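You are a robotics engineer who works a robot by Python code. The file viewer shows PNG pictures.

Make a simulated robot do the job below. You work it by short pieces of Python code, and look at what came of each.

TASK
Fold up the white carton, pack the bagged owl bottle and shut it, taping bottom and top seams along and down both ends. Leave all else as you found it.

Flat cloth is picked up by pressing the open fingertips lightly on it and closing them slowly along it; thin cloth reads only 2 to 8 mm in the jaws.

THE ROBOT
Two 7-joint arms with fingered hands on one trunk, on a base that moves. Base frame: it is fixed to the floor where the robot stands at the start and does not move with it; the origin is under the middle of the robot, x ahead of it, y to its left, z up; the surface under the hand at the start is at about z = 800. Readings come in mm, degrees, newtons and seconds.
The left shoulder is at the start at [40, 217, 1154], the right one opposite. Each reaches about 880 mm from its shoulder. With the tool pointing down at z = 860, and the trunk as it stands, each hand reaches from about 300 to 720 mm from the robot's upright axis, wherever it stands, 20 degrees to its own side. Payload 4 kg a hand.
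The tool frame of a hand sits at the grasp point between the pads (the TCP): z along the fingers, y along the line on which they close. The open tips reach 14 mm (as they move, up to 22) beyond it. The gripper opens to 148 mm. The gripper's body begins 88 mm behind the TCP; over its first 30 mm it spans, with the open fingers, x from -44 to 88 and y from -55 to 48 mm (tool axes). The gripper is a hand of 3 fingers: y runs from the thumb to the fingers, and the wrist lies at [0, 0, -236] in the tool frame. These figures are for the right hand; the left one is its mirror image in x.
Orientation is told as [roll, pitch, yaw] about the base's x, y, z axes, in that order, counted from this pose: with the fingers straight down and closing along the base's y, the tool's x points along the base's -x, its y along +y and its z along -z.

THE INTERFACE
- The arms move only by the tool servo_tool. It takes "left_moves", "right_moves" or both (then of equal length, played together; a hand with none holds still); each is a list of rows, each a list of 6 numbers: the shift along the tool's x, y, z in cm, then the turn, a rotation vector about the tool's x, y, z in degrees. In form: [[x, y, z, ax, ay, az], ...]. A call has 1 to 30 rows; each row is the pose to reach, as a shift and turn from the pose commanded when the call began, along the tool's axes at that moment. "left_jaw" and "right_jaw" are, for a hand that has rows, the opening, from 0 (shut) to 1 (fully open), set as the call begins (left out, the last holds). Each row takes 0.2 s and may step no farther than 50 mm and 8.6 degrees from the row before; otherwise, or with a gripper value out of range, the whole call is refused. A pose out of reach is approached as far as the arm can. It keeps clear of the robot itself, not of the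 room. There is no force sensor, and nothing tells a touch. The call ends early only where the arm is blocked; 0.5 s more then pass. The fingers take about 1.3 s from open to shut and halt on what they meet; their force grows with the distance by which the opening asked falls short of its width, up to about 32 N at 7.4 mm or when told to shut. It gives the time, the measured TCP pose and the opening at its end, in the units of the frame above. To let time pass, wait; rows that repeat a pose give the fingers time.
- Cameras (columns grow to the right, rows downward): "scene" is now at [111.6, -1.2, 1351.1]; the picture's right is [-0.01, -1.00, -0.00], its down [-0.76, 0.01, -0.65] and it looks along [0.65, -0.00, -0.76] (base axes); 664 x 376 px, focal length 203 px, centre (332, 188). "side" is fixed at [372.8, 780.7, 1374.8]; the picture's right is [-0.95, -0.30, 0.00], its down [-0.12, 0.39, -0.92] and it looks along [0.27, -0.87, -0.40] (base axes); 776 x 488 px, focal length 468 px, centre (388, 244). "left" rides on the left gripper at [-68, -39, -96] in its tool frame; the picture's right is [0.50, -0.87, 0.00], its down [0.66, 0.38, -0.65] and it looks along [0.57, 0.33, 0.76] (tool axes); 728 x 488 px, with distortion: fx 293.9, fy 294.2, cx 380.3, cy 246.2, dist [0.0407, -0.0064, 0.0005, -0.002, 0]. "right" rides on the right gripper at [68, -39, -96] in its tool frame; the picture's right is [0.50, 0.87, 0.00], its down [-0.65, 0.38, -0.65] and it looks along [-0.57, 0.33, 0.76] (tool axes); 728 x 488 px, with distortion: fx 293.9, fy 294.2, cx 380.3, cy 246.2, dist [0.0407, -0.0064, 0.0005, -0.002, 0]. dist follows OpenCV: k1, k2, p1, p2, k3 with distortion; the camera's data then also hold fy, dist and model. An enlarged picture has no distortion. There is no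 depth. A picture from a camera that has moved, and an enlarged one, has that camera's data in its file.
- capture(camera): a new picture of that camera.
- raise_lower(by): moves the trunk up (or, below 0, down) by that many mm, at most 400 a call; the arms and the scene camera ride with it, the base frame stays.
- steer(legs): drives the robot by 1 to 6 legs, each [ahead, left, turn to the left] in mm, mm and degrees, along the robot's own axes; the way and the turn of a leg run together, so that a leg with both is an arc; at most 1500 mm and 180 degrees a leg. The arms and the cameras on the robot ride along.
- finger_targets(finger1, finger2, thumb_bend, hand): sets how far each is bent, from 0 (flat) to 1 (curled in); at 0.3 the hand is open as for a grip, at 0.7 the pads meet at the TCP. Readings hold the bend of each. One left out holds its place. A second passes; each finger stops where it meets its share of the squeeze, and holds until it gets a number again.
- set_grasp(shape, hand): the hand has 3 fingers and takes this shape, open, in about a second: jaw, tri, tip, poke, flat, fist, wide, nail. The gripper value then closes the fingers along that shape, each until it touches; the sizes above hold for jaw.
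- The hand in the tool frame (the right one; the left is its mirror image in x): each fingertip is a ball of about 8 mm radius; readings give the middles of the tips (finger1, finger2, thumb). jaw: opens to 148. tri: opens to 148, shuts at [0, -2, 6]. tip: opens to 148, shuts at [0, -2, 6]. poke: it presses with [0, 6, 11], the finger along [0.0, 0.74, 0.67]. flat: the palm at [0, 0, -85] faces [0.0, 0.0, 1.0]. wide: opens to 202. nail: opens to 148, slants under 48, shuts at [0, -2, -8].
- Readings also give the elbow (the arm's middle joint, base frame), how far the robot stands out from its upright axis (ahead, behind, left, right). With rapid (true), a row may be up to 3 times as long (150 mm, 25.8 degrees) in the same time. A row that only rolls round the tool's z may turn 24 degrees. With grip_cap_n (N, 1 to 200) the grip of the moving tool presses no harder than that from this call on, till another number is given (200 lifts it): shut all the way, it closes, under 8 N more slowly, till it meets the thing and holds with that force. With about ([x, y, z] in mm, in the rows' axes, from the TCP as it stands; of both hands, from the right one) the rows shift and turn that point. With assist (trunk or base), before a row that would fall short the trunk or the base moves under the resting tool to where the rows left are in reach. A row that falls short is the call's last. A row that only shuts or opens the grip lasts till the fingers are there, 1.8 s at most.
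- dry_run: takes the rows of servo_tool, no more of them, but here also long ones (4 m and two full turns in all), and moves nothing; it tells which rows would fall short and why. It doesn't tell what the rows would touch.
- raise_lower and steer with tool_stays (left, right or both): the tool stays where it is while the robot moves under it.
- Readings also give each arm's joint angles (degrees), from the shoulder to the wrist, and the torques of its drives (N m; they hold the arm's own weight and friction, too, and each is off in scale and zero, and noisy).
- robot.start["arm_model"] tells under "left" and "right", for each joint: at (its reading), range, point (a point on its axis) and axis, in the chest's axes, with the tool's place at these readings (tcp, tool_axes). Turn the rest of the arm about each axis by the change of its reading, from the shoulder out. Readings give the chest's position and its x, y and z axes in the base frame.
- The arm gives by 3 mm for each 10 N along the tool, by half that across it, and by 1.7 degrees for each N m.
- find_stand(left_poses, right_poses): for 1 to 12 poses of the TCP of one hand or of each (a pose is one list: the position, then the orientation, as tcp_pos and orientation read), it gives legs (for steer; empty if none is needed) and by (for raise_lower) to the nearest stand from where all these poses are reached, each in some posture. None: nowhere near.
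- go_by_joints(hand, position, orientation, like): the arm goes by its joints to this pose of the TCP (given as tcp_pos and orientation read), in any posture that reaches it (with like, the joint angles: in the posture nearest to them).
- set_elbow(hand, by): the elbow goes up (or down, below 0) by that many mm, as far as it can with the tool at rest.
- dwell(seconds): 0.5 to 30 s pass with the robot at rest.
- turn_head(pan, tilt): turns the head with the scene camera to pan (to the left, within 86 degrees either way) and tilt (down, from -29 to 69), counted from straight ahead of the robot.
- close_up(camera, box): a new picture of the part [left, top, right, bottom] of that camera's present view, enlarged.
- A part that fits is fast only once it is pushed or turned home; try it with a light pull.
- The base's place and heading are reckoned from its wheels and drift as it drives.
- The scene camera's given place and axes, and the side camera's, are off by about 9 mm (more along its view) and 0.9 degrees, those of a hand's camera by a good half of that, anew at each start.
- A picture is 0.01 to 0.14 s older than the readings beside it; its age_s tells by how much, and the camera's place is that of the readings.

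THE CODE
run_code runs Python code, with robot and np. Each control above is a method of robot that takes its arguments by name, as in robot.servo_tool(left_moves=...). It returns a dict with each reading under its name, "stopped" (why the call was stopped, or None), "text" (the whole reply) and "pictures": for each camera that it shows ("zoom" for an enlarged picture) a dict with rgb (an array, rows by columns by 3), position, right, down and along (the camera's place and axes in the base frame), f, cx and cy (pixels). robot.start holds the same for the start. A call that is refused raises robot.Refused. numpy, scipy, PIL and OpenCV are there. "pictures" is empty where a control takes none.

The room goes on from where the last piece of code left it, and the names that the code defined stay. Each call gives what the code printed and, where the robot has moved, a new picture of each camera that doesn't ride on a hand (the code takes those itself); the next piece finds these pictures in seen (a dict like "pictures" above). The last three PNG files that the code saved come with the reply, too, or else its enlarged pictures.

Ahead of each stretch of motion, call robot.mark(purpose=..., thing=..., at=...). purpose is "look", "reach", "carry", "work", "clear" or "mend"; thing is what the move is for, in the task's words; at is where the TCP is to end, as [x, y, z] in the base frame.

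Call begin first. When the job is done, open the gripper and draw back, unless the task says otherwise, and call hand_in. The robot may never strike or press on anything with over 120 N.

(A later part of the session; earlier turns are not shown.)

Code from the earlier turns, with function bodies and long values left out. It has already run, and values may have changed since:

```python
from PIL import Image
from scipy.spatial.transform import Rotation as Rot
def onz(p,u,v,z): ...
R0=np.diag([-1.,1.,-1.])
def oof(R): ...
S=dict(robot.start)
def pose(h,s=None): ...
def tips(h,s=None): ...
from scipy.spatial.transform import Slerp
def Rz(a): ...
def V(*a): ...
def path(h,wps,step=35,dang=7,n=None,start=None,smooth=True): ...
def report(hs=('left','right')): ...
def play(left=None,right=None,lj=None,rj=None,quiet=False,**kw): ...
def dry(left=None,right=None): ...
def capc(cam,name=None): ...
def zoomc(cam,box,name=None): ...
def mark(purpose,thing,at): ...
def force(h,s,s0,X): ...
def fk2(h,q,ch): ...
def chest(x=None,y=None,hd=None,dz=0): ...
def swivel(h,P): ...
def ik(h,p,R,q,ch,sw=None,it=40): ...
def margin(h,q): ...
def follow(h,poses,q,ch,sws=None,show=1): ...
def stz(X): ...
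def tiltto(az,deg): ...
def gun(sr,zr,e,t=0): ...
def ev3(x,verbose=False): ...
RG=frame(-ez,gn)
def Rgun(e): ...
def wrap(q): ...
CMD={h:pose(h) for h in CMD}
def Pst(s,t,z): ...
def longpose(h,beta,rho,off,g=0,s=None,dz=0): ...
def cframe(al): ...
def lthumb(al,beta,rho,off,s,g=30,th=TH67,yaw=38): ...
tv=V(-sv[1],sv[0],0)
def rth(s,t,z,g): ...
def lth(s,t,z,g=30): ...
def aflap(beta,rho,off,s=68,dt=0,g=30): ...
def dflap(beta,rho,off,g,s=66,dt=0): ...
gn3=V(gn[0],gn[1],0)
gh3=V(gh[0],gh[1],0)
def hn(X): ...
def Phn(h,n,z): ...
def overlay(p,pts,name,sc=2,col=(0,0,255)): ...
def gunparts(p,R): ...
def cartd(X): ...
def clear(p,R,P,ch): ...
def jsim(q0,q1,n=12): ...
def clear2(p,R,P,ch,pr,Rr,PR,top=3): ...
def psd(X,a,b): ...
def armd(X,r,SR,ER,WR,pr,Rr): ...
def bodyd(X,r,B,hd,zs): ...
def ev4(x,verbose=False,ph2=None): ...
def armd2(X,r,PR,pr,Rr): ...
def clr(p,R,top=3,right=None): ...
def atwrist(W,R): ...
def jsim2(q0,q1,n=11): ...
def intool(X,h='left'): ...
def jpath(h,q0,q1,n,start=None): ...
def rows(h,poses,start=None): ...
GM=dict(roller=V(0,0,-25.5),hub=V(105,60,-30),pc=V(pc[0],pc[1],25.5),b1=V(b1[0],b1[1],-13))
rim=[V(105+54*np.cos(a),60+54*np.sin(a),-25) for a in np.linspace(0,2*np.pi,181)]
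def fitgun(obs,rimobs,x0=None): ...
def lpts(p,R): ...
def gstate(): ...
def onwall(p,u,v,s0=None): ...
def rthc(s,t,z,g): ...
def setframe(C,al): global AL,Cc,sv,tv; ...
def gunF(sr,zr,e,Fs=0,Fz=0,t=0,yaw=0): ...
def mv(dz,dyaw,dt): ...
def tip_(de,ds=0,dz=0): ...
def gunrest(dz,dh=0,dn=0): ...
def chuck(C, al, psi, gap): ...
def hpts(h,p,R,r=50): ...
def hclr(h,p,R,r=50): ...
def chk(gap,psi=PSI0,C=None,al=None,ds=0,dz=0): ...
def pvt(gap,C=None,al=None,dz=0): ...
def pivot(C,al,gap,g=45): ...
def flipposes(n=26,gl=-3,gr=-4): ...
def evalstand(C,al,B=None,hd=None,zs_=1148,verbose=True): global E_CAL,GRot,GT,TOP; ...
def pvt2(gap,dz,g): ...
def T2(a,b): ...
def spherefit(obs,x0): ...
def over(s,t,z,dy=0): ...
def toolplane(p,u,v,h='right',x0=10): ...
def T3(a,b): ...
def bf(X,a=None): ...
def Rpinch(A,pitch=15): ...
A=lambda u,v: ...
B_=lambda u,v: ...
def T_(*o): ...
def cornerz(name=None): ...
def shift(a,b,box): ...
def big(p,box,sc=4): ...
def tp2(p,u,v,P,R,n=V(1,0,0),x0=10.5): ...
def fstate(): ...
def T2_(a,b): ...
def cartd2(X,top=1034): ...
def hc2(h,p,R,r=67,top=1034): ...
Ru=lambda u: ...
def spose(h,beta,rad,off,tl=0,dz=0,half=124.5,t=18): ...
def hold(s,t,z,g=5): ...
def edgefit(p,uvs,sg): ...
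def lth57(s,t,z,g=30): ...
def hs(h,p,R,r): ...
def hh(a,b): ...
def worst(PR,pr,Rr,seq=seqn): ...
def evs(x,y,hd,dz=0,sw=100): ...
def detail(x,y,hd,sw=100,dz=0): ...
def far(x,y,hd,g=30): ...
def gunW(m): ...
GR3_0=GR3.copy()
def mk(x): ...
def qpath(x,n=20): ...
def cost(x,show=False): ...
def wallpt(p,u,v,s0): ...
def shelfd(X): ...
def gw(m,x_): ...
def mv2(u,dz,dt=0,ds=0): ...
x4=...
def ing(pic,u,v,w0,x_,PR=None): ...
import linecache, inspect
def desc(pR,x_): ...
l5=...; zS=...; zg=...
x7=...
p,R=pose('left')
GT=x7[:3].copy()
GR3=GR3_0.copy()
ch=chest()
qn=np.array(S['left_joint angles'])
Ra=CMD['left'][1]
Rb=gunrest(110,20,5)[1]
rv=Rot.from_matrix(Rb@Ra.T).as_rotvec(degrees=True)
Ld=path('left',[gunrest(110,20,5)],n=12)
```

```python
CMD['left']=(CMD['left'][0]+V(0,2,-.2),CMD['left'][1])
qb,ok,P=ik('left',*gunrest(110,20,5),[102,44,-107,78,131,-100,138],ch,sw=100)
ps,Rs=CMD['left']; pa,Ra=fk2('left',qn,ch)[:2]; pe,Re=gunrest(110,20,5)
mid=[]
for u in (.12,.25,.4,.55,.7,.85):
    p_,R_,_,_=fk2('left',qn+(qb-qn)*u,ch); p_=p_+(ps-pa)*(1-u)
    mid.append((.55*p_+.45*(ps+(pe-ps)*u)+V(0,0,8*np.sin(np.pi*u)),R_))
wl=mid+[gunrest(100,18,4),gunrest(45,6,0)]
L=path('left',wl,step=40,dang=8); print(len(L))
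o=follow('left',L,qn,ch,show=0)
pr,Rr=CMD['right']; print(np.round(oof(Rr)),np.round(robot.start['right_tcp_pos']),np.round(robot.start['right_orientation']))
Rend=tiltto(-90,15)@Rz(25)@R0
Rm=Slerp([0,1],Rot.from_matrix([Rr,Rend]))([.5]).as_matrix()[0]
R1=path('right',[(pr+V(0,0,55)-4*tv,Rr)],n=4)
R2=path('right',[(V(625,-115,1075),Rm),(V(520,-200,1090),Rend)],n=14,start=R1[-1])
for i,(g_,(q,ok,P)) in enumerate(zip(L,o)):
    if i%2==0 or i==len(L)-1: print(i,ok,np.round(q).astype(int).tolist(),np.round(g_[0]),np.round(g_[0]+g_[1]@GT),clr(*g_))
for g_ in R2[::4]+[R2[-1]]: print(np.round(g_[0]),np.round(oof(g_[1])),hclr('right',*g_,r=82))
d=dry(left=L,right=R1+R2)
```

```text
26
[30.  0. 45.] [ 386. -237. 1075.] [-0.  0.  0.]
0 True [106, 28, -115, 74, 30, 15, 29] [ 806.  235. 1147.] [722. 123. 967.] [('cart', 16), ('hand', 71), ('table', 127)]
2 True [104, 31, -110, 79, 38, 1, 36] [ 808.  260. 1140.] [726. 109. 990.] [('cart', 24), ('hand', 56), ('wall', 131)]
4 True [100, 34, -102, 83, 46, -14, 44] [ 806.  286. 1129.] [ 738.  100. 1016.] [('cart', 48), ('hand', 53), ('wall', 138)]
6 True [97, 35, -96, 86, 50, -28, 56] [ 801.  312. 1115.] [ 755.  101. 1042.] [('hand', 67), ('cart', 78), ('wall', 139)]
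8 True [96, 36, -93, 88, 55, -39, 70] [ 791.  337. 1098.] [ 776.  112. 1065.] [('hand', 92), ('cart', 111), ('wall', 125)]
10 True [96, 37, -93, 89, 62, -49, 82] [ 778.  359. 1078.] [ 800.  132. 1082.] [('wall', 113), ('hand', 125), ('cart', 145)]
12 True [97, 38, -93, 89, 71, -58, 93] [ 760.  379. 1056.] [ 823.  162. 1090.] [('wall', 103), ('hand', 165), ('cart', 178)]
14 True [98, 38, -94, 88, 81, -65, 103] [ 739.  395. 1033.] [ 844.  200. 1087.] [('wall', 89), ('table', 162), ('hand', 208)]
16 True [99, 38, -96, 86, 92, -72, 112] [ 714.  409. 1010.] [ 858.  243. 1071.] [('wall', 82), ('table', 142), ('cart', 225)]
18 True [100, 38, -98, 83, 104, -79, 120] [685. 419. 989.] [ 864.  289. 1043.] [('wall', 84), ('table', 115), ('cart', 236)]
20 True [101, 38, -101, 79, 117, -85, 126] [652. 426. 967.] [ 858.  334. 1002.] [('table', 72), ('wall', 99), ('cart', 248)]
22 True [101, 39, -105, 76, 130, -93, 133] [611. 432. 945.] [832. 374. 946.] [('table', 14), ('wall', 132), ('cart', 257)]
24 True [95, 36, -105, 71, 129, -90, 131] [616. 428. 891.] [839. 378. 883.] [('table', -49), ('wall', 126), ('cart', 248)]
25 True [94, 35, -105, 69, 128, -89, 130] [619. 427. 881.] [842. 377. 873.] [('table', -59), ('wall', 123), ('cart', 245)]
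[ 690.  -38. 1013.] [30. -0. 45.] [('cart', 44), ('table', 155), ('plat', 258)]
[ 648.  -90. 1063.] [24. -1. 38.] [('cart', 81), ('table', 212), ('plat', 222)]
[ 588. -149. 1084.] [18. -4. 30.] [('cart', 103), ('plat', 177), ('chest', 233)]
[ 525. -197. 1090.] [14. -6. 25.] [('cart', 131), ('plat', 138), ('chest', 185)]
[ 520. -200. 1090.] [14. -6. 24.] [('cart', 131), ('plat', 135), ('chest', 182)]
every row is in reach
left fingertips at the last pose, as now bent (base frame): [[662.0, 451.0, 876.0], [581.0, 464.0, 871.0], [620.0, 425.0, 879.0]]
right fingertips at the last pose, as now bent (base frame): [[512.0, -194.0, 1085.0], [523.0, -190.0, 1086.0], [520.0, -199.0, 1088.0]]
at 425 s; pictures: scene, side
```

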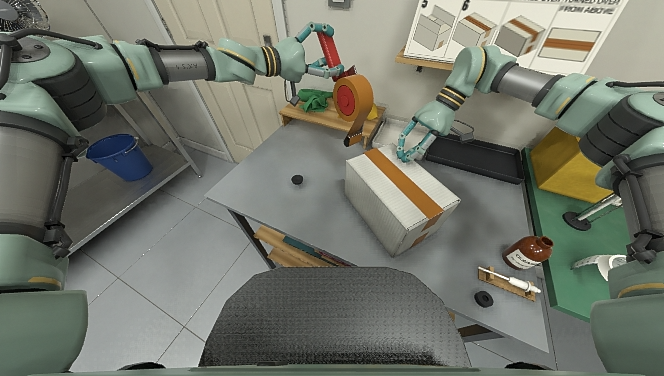

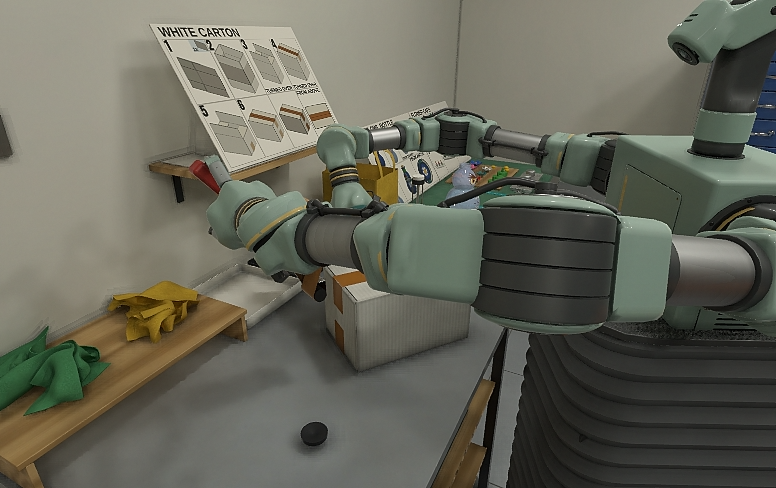

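```python
zg=zoomc('scene',[255,95,405,205])
sc=capc('scene'); sd=capc('side')
print('knob',np.round(onz(sc,297,179,820)),np.round(onz(sd,314,432,820)))
print('riser front top edge',[np.round(onz(sd,u,v,862)) for u,v in [(247,309),(20,462)]],[np.round(onz(sd,u,v,801)) for u,v in [(245,341),(42,484)]])
if 'every row is in reach' in d['text']:
    mark('carry','tape gun',gunrest(0)[0])
    play(left=L[:4],right=R1,quiet=True)
    play(left=L[4:],right=R2,rj=1.0)
    za=zoomc('scene',[235,120,335,220],'a.png'); l5=capc('left','b.png'); zb=zoomc('side',[75,325,275,488],'c.png')
```

```text
knob [643. 298. 820.] [645. 298. 820.]
riser front top edge [array([900.,  82., 862.]), array([968., 501., 862.])] [array([896., 108., 801.]), array([973., 486., 801.])]
left tcp [618.  423.5 881.8] err [-1.5 -3.1  0.5] rot err [-0.6  0.5 -0.2] gap 37.8 J [93, 36, -102, 71, 127, -91, 132] elbow [ 330.  499. 1160.]
right tcp [ 521.  -201.7 1089.7] err [ 1.  -1.7 -0.3] rot err [ 0.3 -0.   0.1] gap 147.6 J [124, 77, -92, 126, -99, 118, 97] elbow [ 404. -498. 1210.]
at 432 s; pictures: scene, side, a.png, b.png, c.png
```

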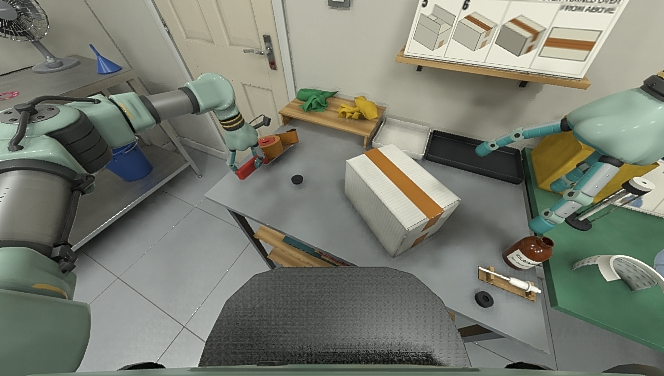

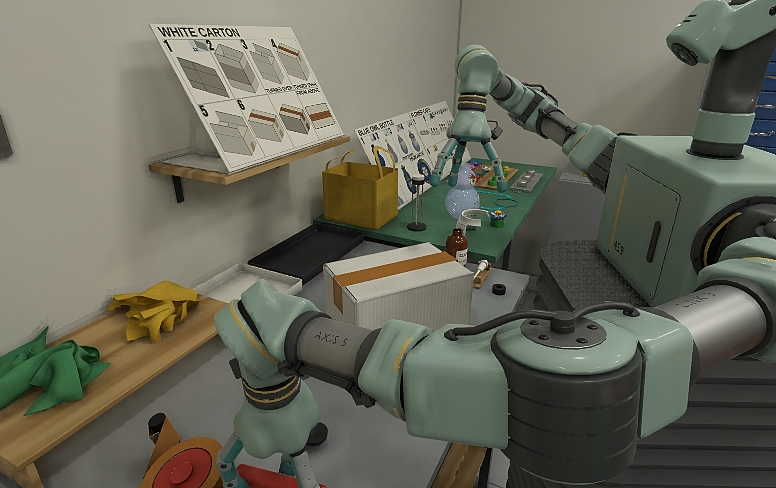

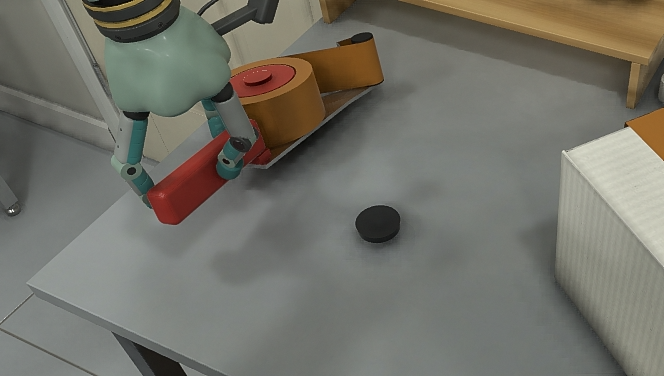

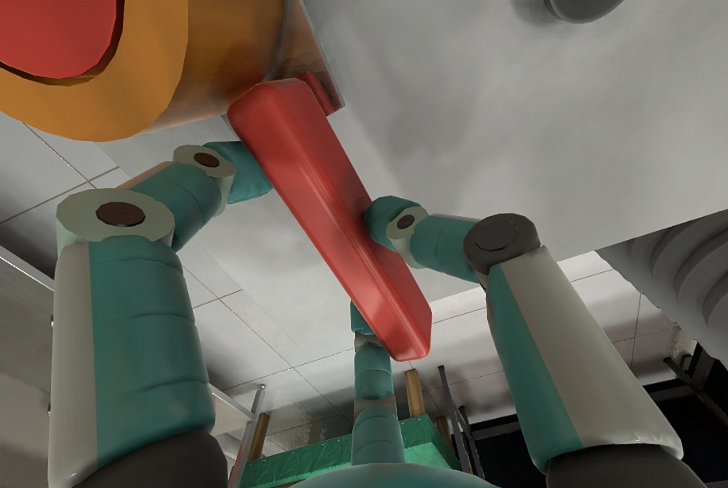

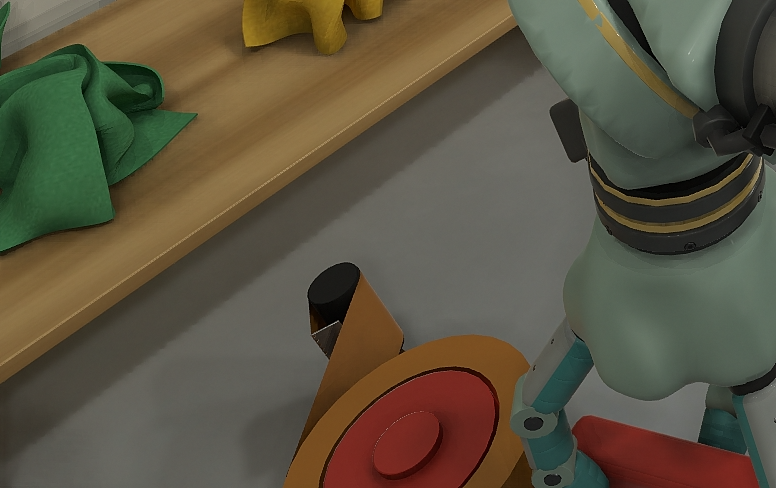

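```python
x8=fitgun([(za,'roller',362,37,1),(za,'hub',256,76,1),(zb,'roller',334,284,1),(zb,'hub',407,442,1),(l5,'pc',345,107,1),(za,'pc',266,168,.7),(l5,'b1',411,359,.6)],[(l5,80,141),(l5,188,50)],x0=x7)
GT=x8[:3].copy(); GRot=Rot.from_rotvec(x8[3:],degrees=True).as_matrix()
p,R=pose('left'); print(np.round(hn(p+R@GT),1),np.round(Rot.from_matrix(R@GRot@RG.T).as_rotvec(degrees=True),1))
print([np.round(hn(x),1) for x in tips('left')])
g_=gunrest(-0.5); print(np.round(g_[0],1),np.round(oof(g_[1]),1),np.round(hn(g_[0]),1))
print([np.round(hn(g_[0]+g_[1]@intool(x)),1) for x in tips('left')])
overlay(za,[gw(GM[k],x8) for k in GM]+[gw(m,x8) for m in rim[::4]],'a.png',col=(0,255,0))
```

```text
[-219.5  -26.8   49.8    3.5   10.9    2.9] [-0.1 -0.2 -0.3  0.7  0.1  1.  -0.2 -0.2 -0.   1.1  1.6 -0.2 -1.  -1.3
 -0.1 -0.1  0.4  0.2  0.2 -0.2 -0.4  0.6  1.1  0.2  0.   1.3]
[ 10.7  10.7 846.6] [-8.6  8.6  4.6]
[array([196.6,  47.2, 875. ]), array([281.6,  38. , 871.4]), array([234.4,  10.9, 880.1])]
[627.  425.9 835.9] [  3.3 -11.   -6.7] [226.   13.8 835.9]
[array([185. ,  48. , 840.1]), array([269.3,  47.3, 825.2]), array([225.6,  15. , 834.4])]
at 432 s; pictures: a.png
```

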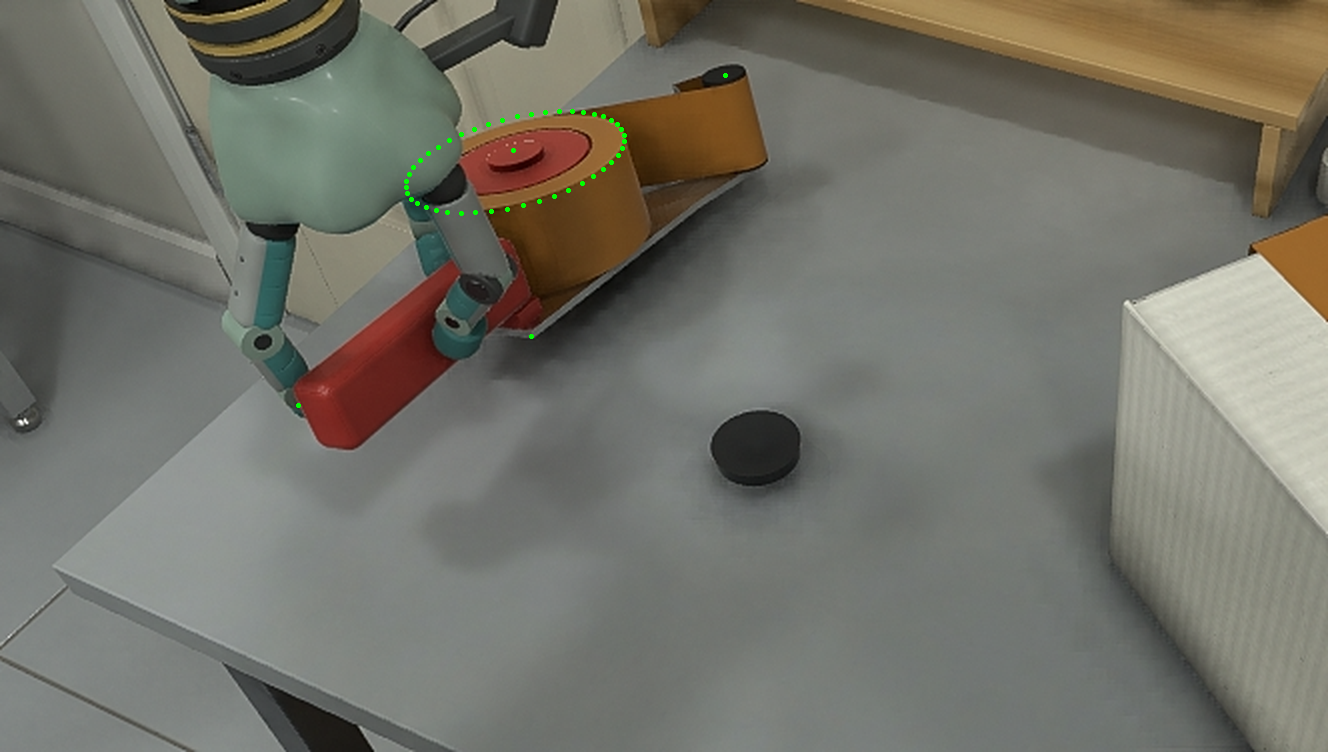

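```python
GR3=GR3_0+V(-3,3,0)
CMD['left']=(CMD['left'][0]+V(-1,-2,.4),CMD['left'][1])
L=path('left',[gunrest(14),gunrest(-0.5)],step=12,dang=3); print(len(L),L[-1][0])
d=dry(left=L)
if 'every row is in reach' in d['text']:
    Sx=dict(S)
    play(left=L); print(force('left',S,Sx,pose('left')[0]))
    za=zoomc('scene',[235,120,335,220],'a.png'); l5=capc('left','b.png'); zb=zoomc('side',[75,325,275,488],'c.png')
    print([np.round(hn(x),1) for x in tips('left')])
```

```text
8 [624.  428.9 835.9]
every row is in reach
left fingertips at the last pose, as now bent (base frame): [[670.0, 456.0, 839.0], [588.0, 469.0, 824.0], [625.0, 430.0, 833.0]]
left tcp [624.1 428.2 834.9] err [ 0.1 -0.7 -1. ] rot err [-0.1 -0.4 -0.2] gap 37.8 J [89, 39, -103, 82, 105, -78, 134] elbow [ 319.  511. 1135.]
(array([0.1, 0. , 2.5]), [-0.27, 0.39, 0.16, 1.37, -0.3, -0.01, 0.14])
[array([184.7,  47.2, 839.4]), array([268.9,  46.8, 823.8]), array([225.4,  14.3, 833.4])]
at 434 s; pictures: scene, side, a.png, b.png, c.png
```

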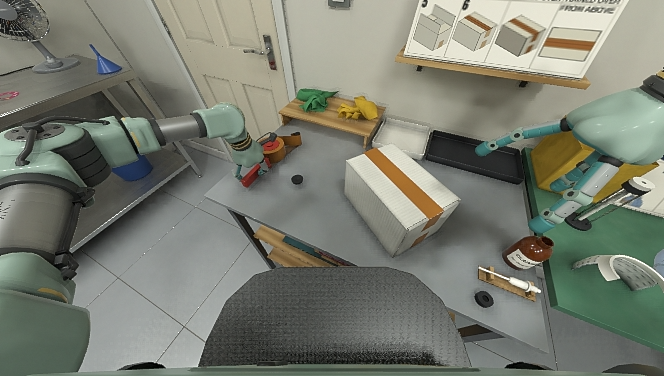

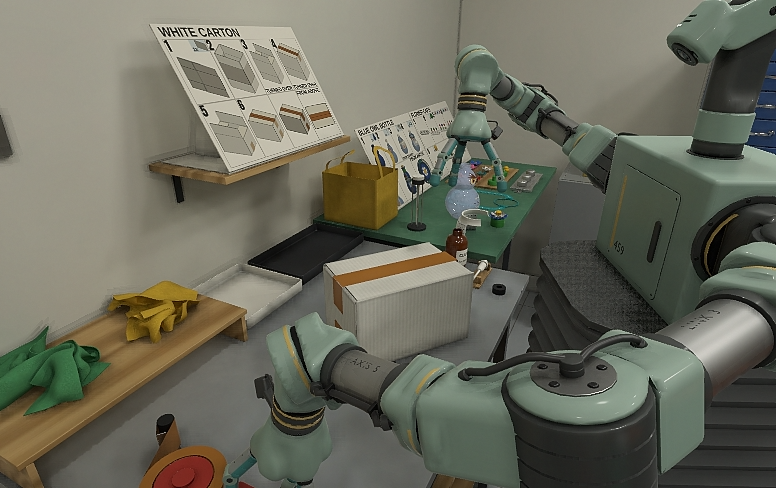

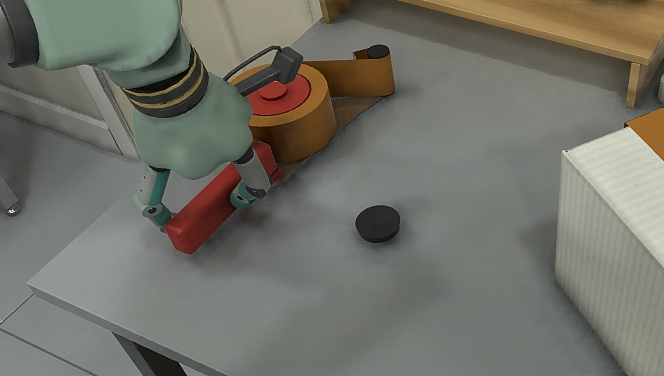

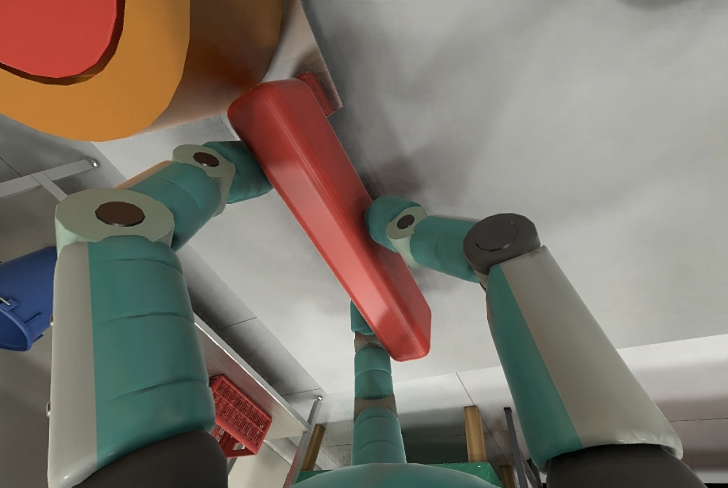

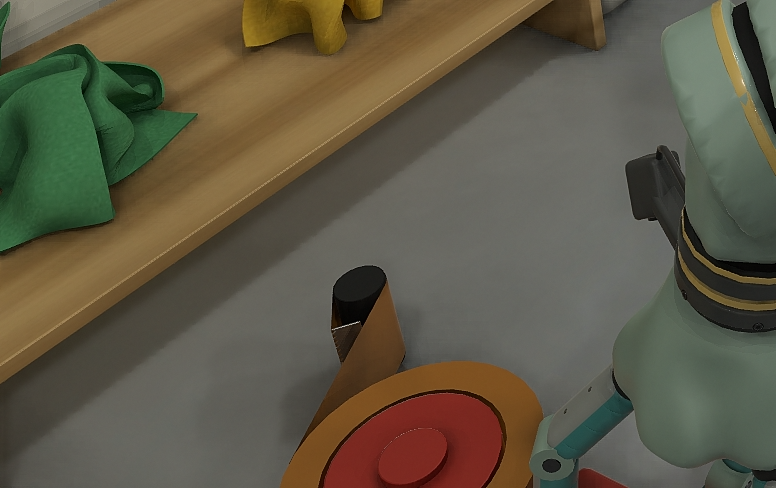

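```python
x9=fitgun([(za,'roller',378,50,1),(za,'hub',273,91,1),(zb,'roller',359,284,1),(zb,'hub',412,455,1),(l5,'pc',343,106,1),(l5,'b1',411,359,.6)],[(l5,80,142),(l5,190,50)],x0=x8)
p,R=pose('left'); print(np.round(hn(p+R@x9[:3]),1),np.round(Rot.from_matrix(R@Rot.from_rotvec(x9[3:],degrees=True).as_matrix()@RG.T).as_rotvec(degrees=True),1))
zr_=(p+R@x9[:3])[2]
p0,R0_=CMD['left']
rel=(p0+11*gn3+7*gh3+V(0,0,3),R0_)
up=(p0+12*gn3+14*gh3+V(0,0,75),R0_)
end=(V(545,400,1040),RG)
Lrel=path('left',[rel],n=3)
L=path('left',[up,end],step=36,dang=6,start=rel); print(len(L),hclr('left',*end))
d=dry(left=Lrel+L)
if 'every row is in reach' in d['text'] and zr_<833:
    mark('clear','tape gun',end[0])
    play(left=Lrel,lj=0.568,quiet=True)
    play(left=L)
    za=zoomc('scene',[235,120,335,220],'a.png'); zc=zoomc('scene',[330,130,480,270],'b.png'); zb=zoomc('side',[305,225,495,385],'c.png')
```

```text
[-220.6  -26.9   47.4    3.1   10.6    2.7] [-0.3 -0.5 -0.7  1.3  1.1  2.4 -0.3 -0.2 -0.1  0.5  1.1 -0.3 -1.  -1.3
 -0.4  0.4 -0.2 -0.6  0.7  0.5 -0.  -0.2  1. ]
[ -0.9  -1.9 830.7] [ 0.2 -0.8 -0.1]
9 [('table', 222), ('knob', 226), ('cart', 244)]
every row is in reach
left fingertips at the last pose, as now bent (base frame): [[593.0, 425.0, 1033.0], [509.0, 442.0, 1034.0], [546.0, 401.0, 1037.0]]
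left tcp [ 544.7  398.2 1039.8] err [-0.3 -1.8 -0.2] rot err [0.  0.1 0. ] gap 84.7 J [117, 40, -109, 90, 144, -108, 144] elbow [ 283.  509. 1276.]
at 438 s; pictures: scene, side, a.png, b.png, c.png
```

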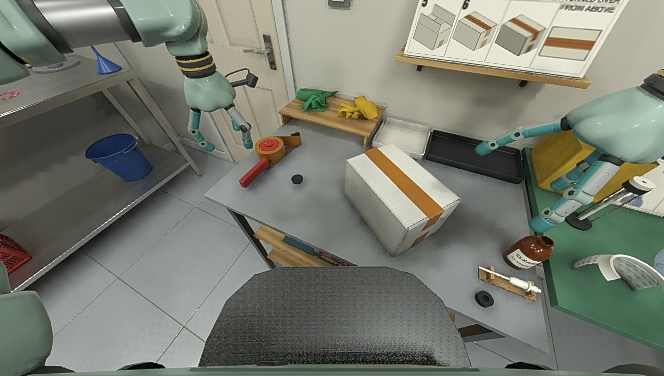

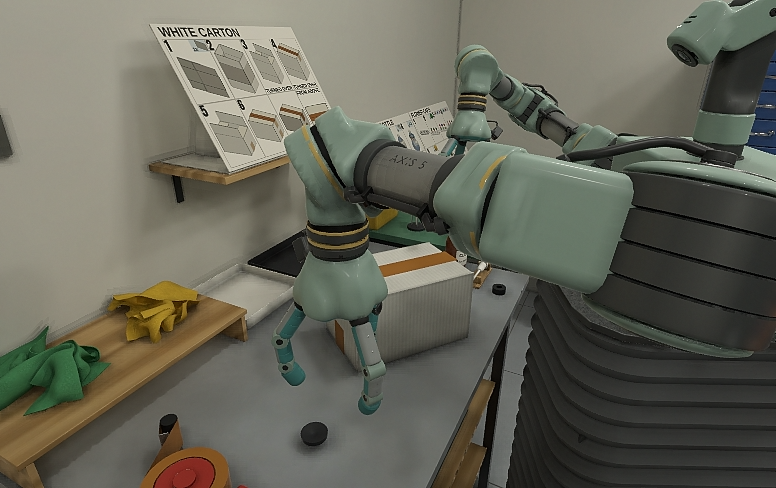

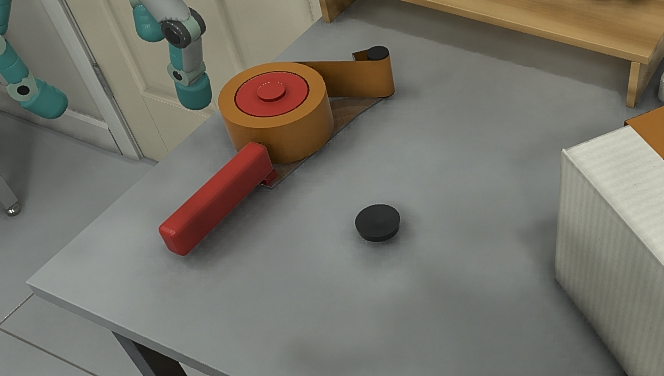

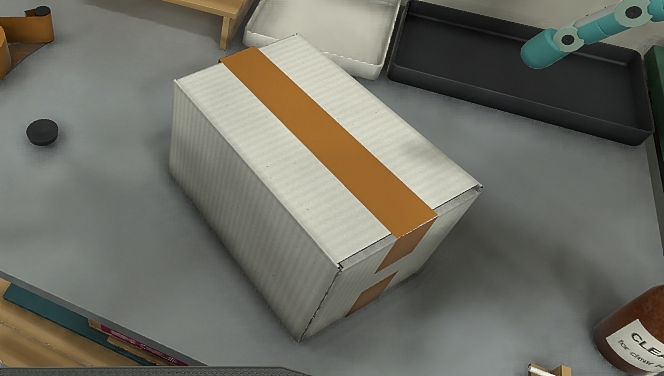

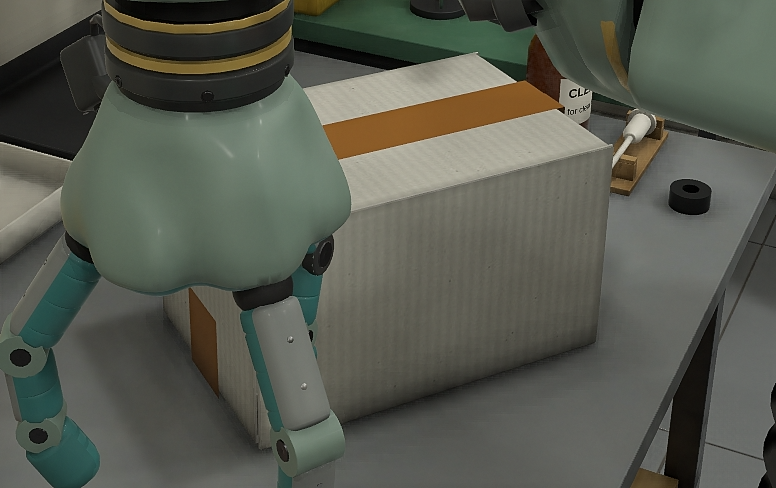

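```python
s0=robot.start['pictures']['side']['rgb']; s1=capc('side')['rgb']
Image.fromarray(np.vstack([s0,s1])).resize((1164,1464),Image.LANCZOS).save('a.png')
zn=zoomc('scene',[390,190,465,260],'b.png')
zp=zoomc('scene',[395,0,620,85],'c.png')
```

```text
at 438 s; pictures: a.png, b.png, c.png
```

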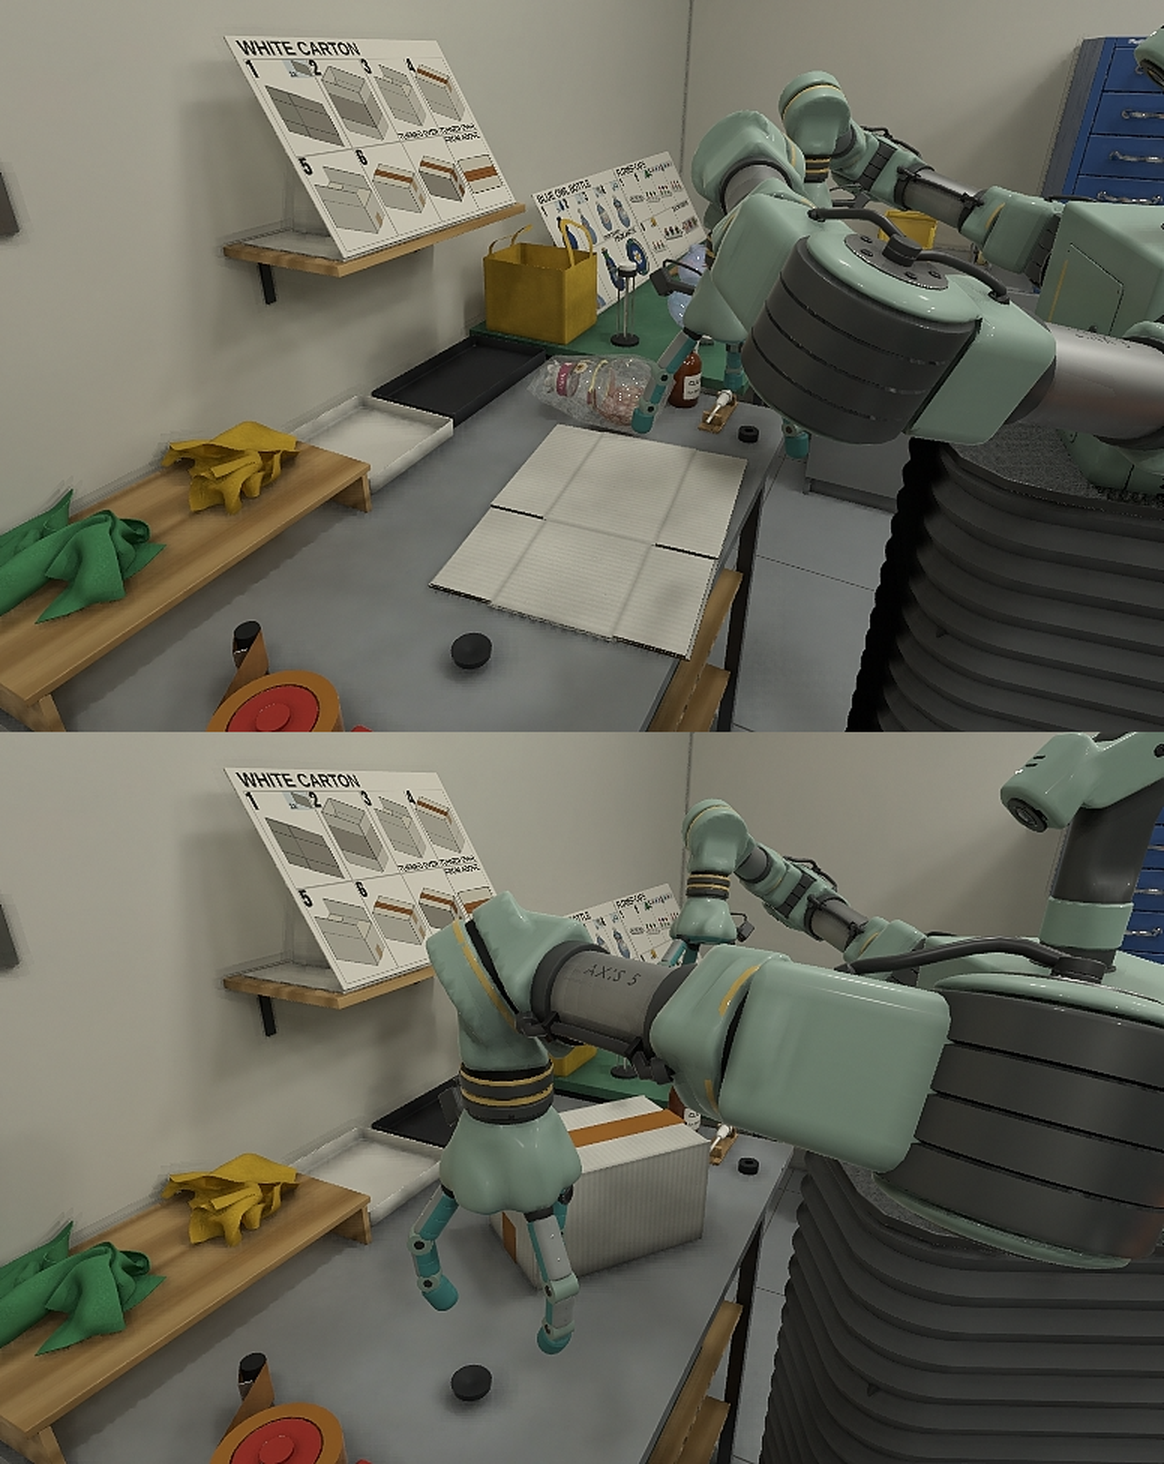

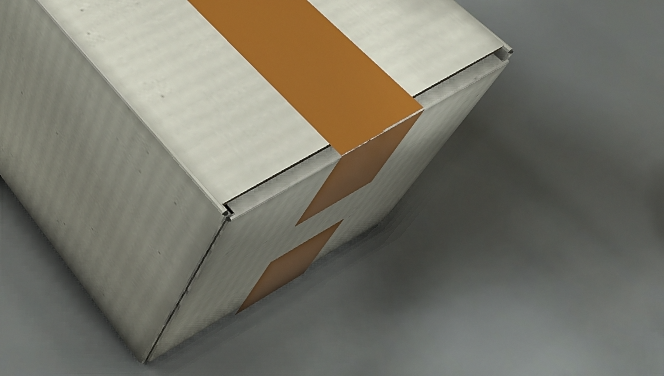

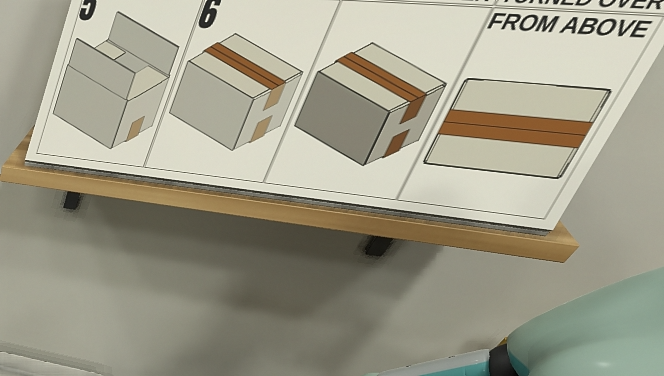

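```python
print('near end top tape',[wallpt(zn,u,v,-126.1) for u,v in [(341,156),(422,109),(296,225),(373,181)]])
print('near end bottom tape',[wallpt(zn,u,v,-126.1) for u,v in [(270,263),(342,219),(235,314)]])
print('top corners',[np.round(stz(onz(zc,u,v,953)),1) for u,v in [(175,80),(298,34),(483,187),(338,266)]])
print('tape edges on top',[np.round(stz(onz(zc,u,v,954.5)),1) for u,v in [(219,60),(254,47),(397,237),(437,215)]])
report()
```

```text
near end top tape [array([22.6, -4.1]), array([-23.7,  -3. ]), array([ 20.7, -64.8]), array([-28.6, -66.7])]
near end bottom tape [array([  20.8, -102.7]), array([ -25.4, -100.6]), array([  21.1, -161. ])]
top corners [array([126. ,  82.5, 953. ]), array([124.4, -80.1, 953. ]), array([-124.5,  -81.1,  953. ]), array([-122.4,   83.5,  953. ])]
tape edges on top [array([128.9,  25.2, 954.5]), array([128.5, -21.1, 954.5]), array([-125.8,   24.2,  954.5]), array([-126.3,  -21.2,  954.5])]
left tcp [ 544.7  398.2 1039.8] err [-0.3 -1.8 -0.2] rot err [0.  0.1 0. ] gap 84.7 J [117, 40, -109, 90, 144, -108, 144] elbow [ 283.  509. 1276.]
right tcp [ 521.  -202.  1089.6] err [ 1.  -2.  -0.4] rot err [ 0.3 -0.   0.1] gap 147.6 J [124, 77, -92, 126, -99, 118, 96] elbow [ 401. -496. 1213.]
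at 438 s; pictures: none, as the robot has not moved
```

Request:
hand_in()

```text
Handed in.
```

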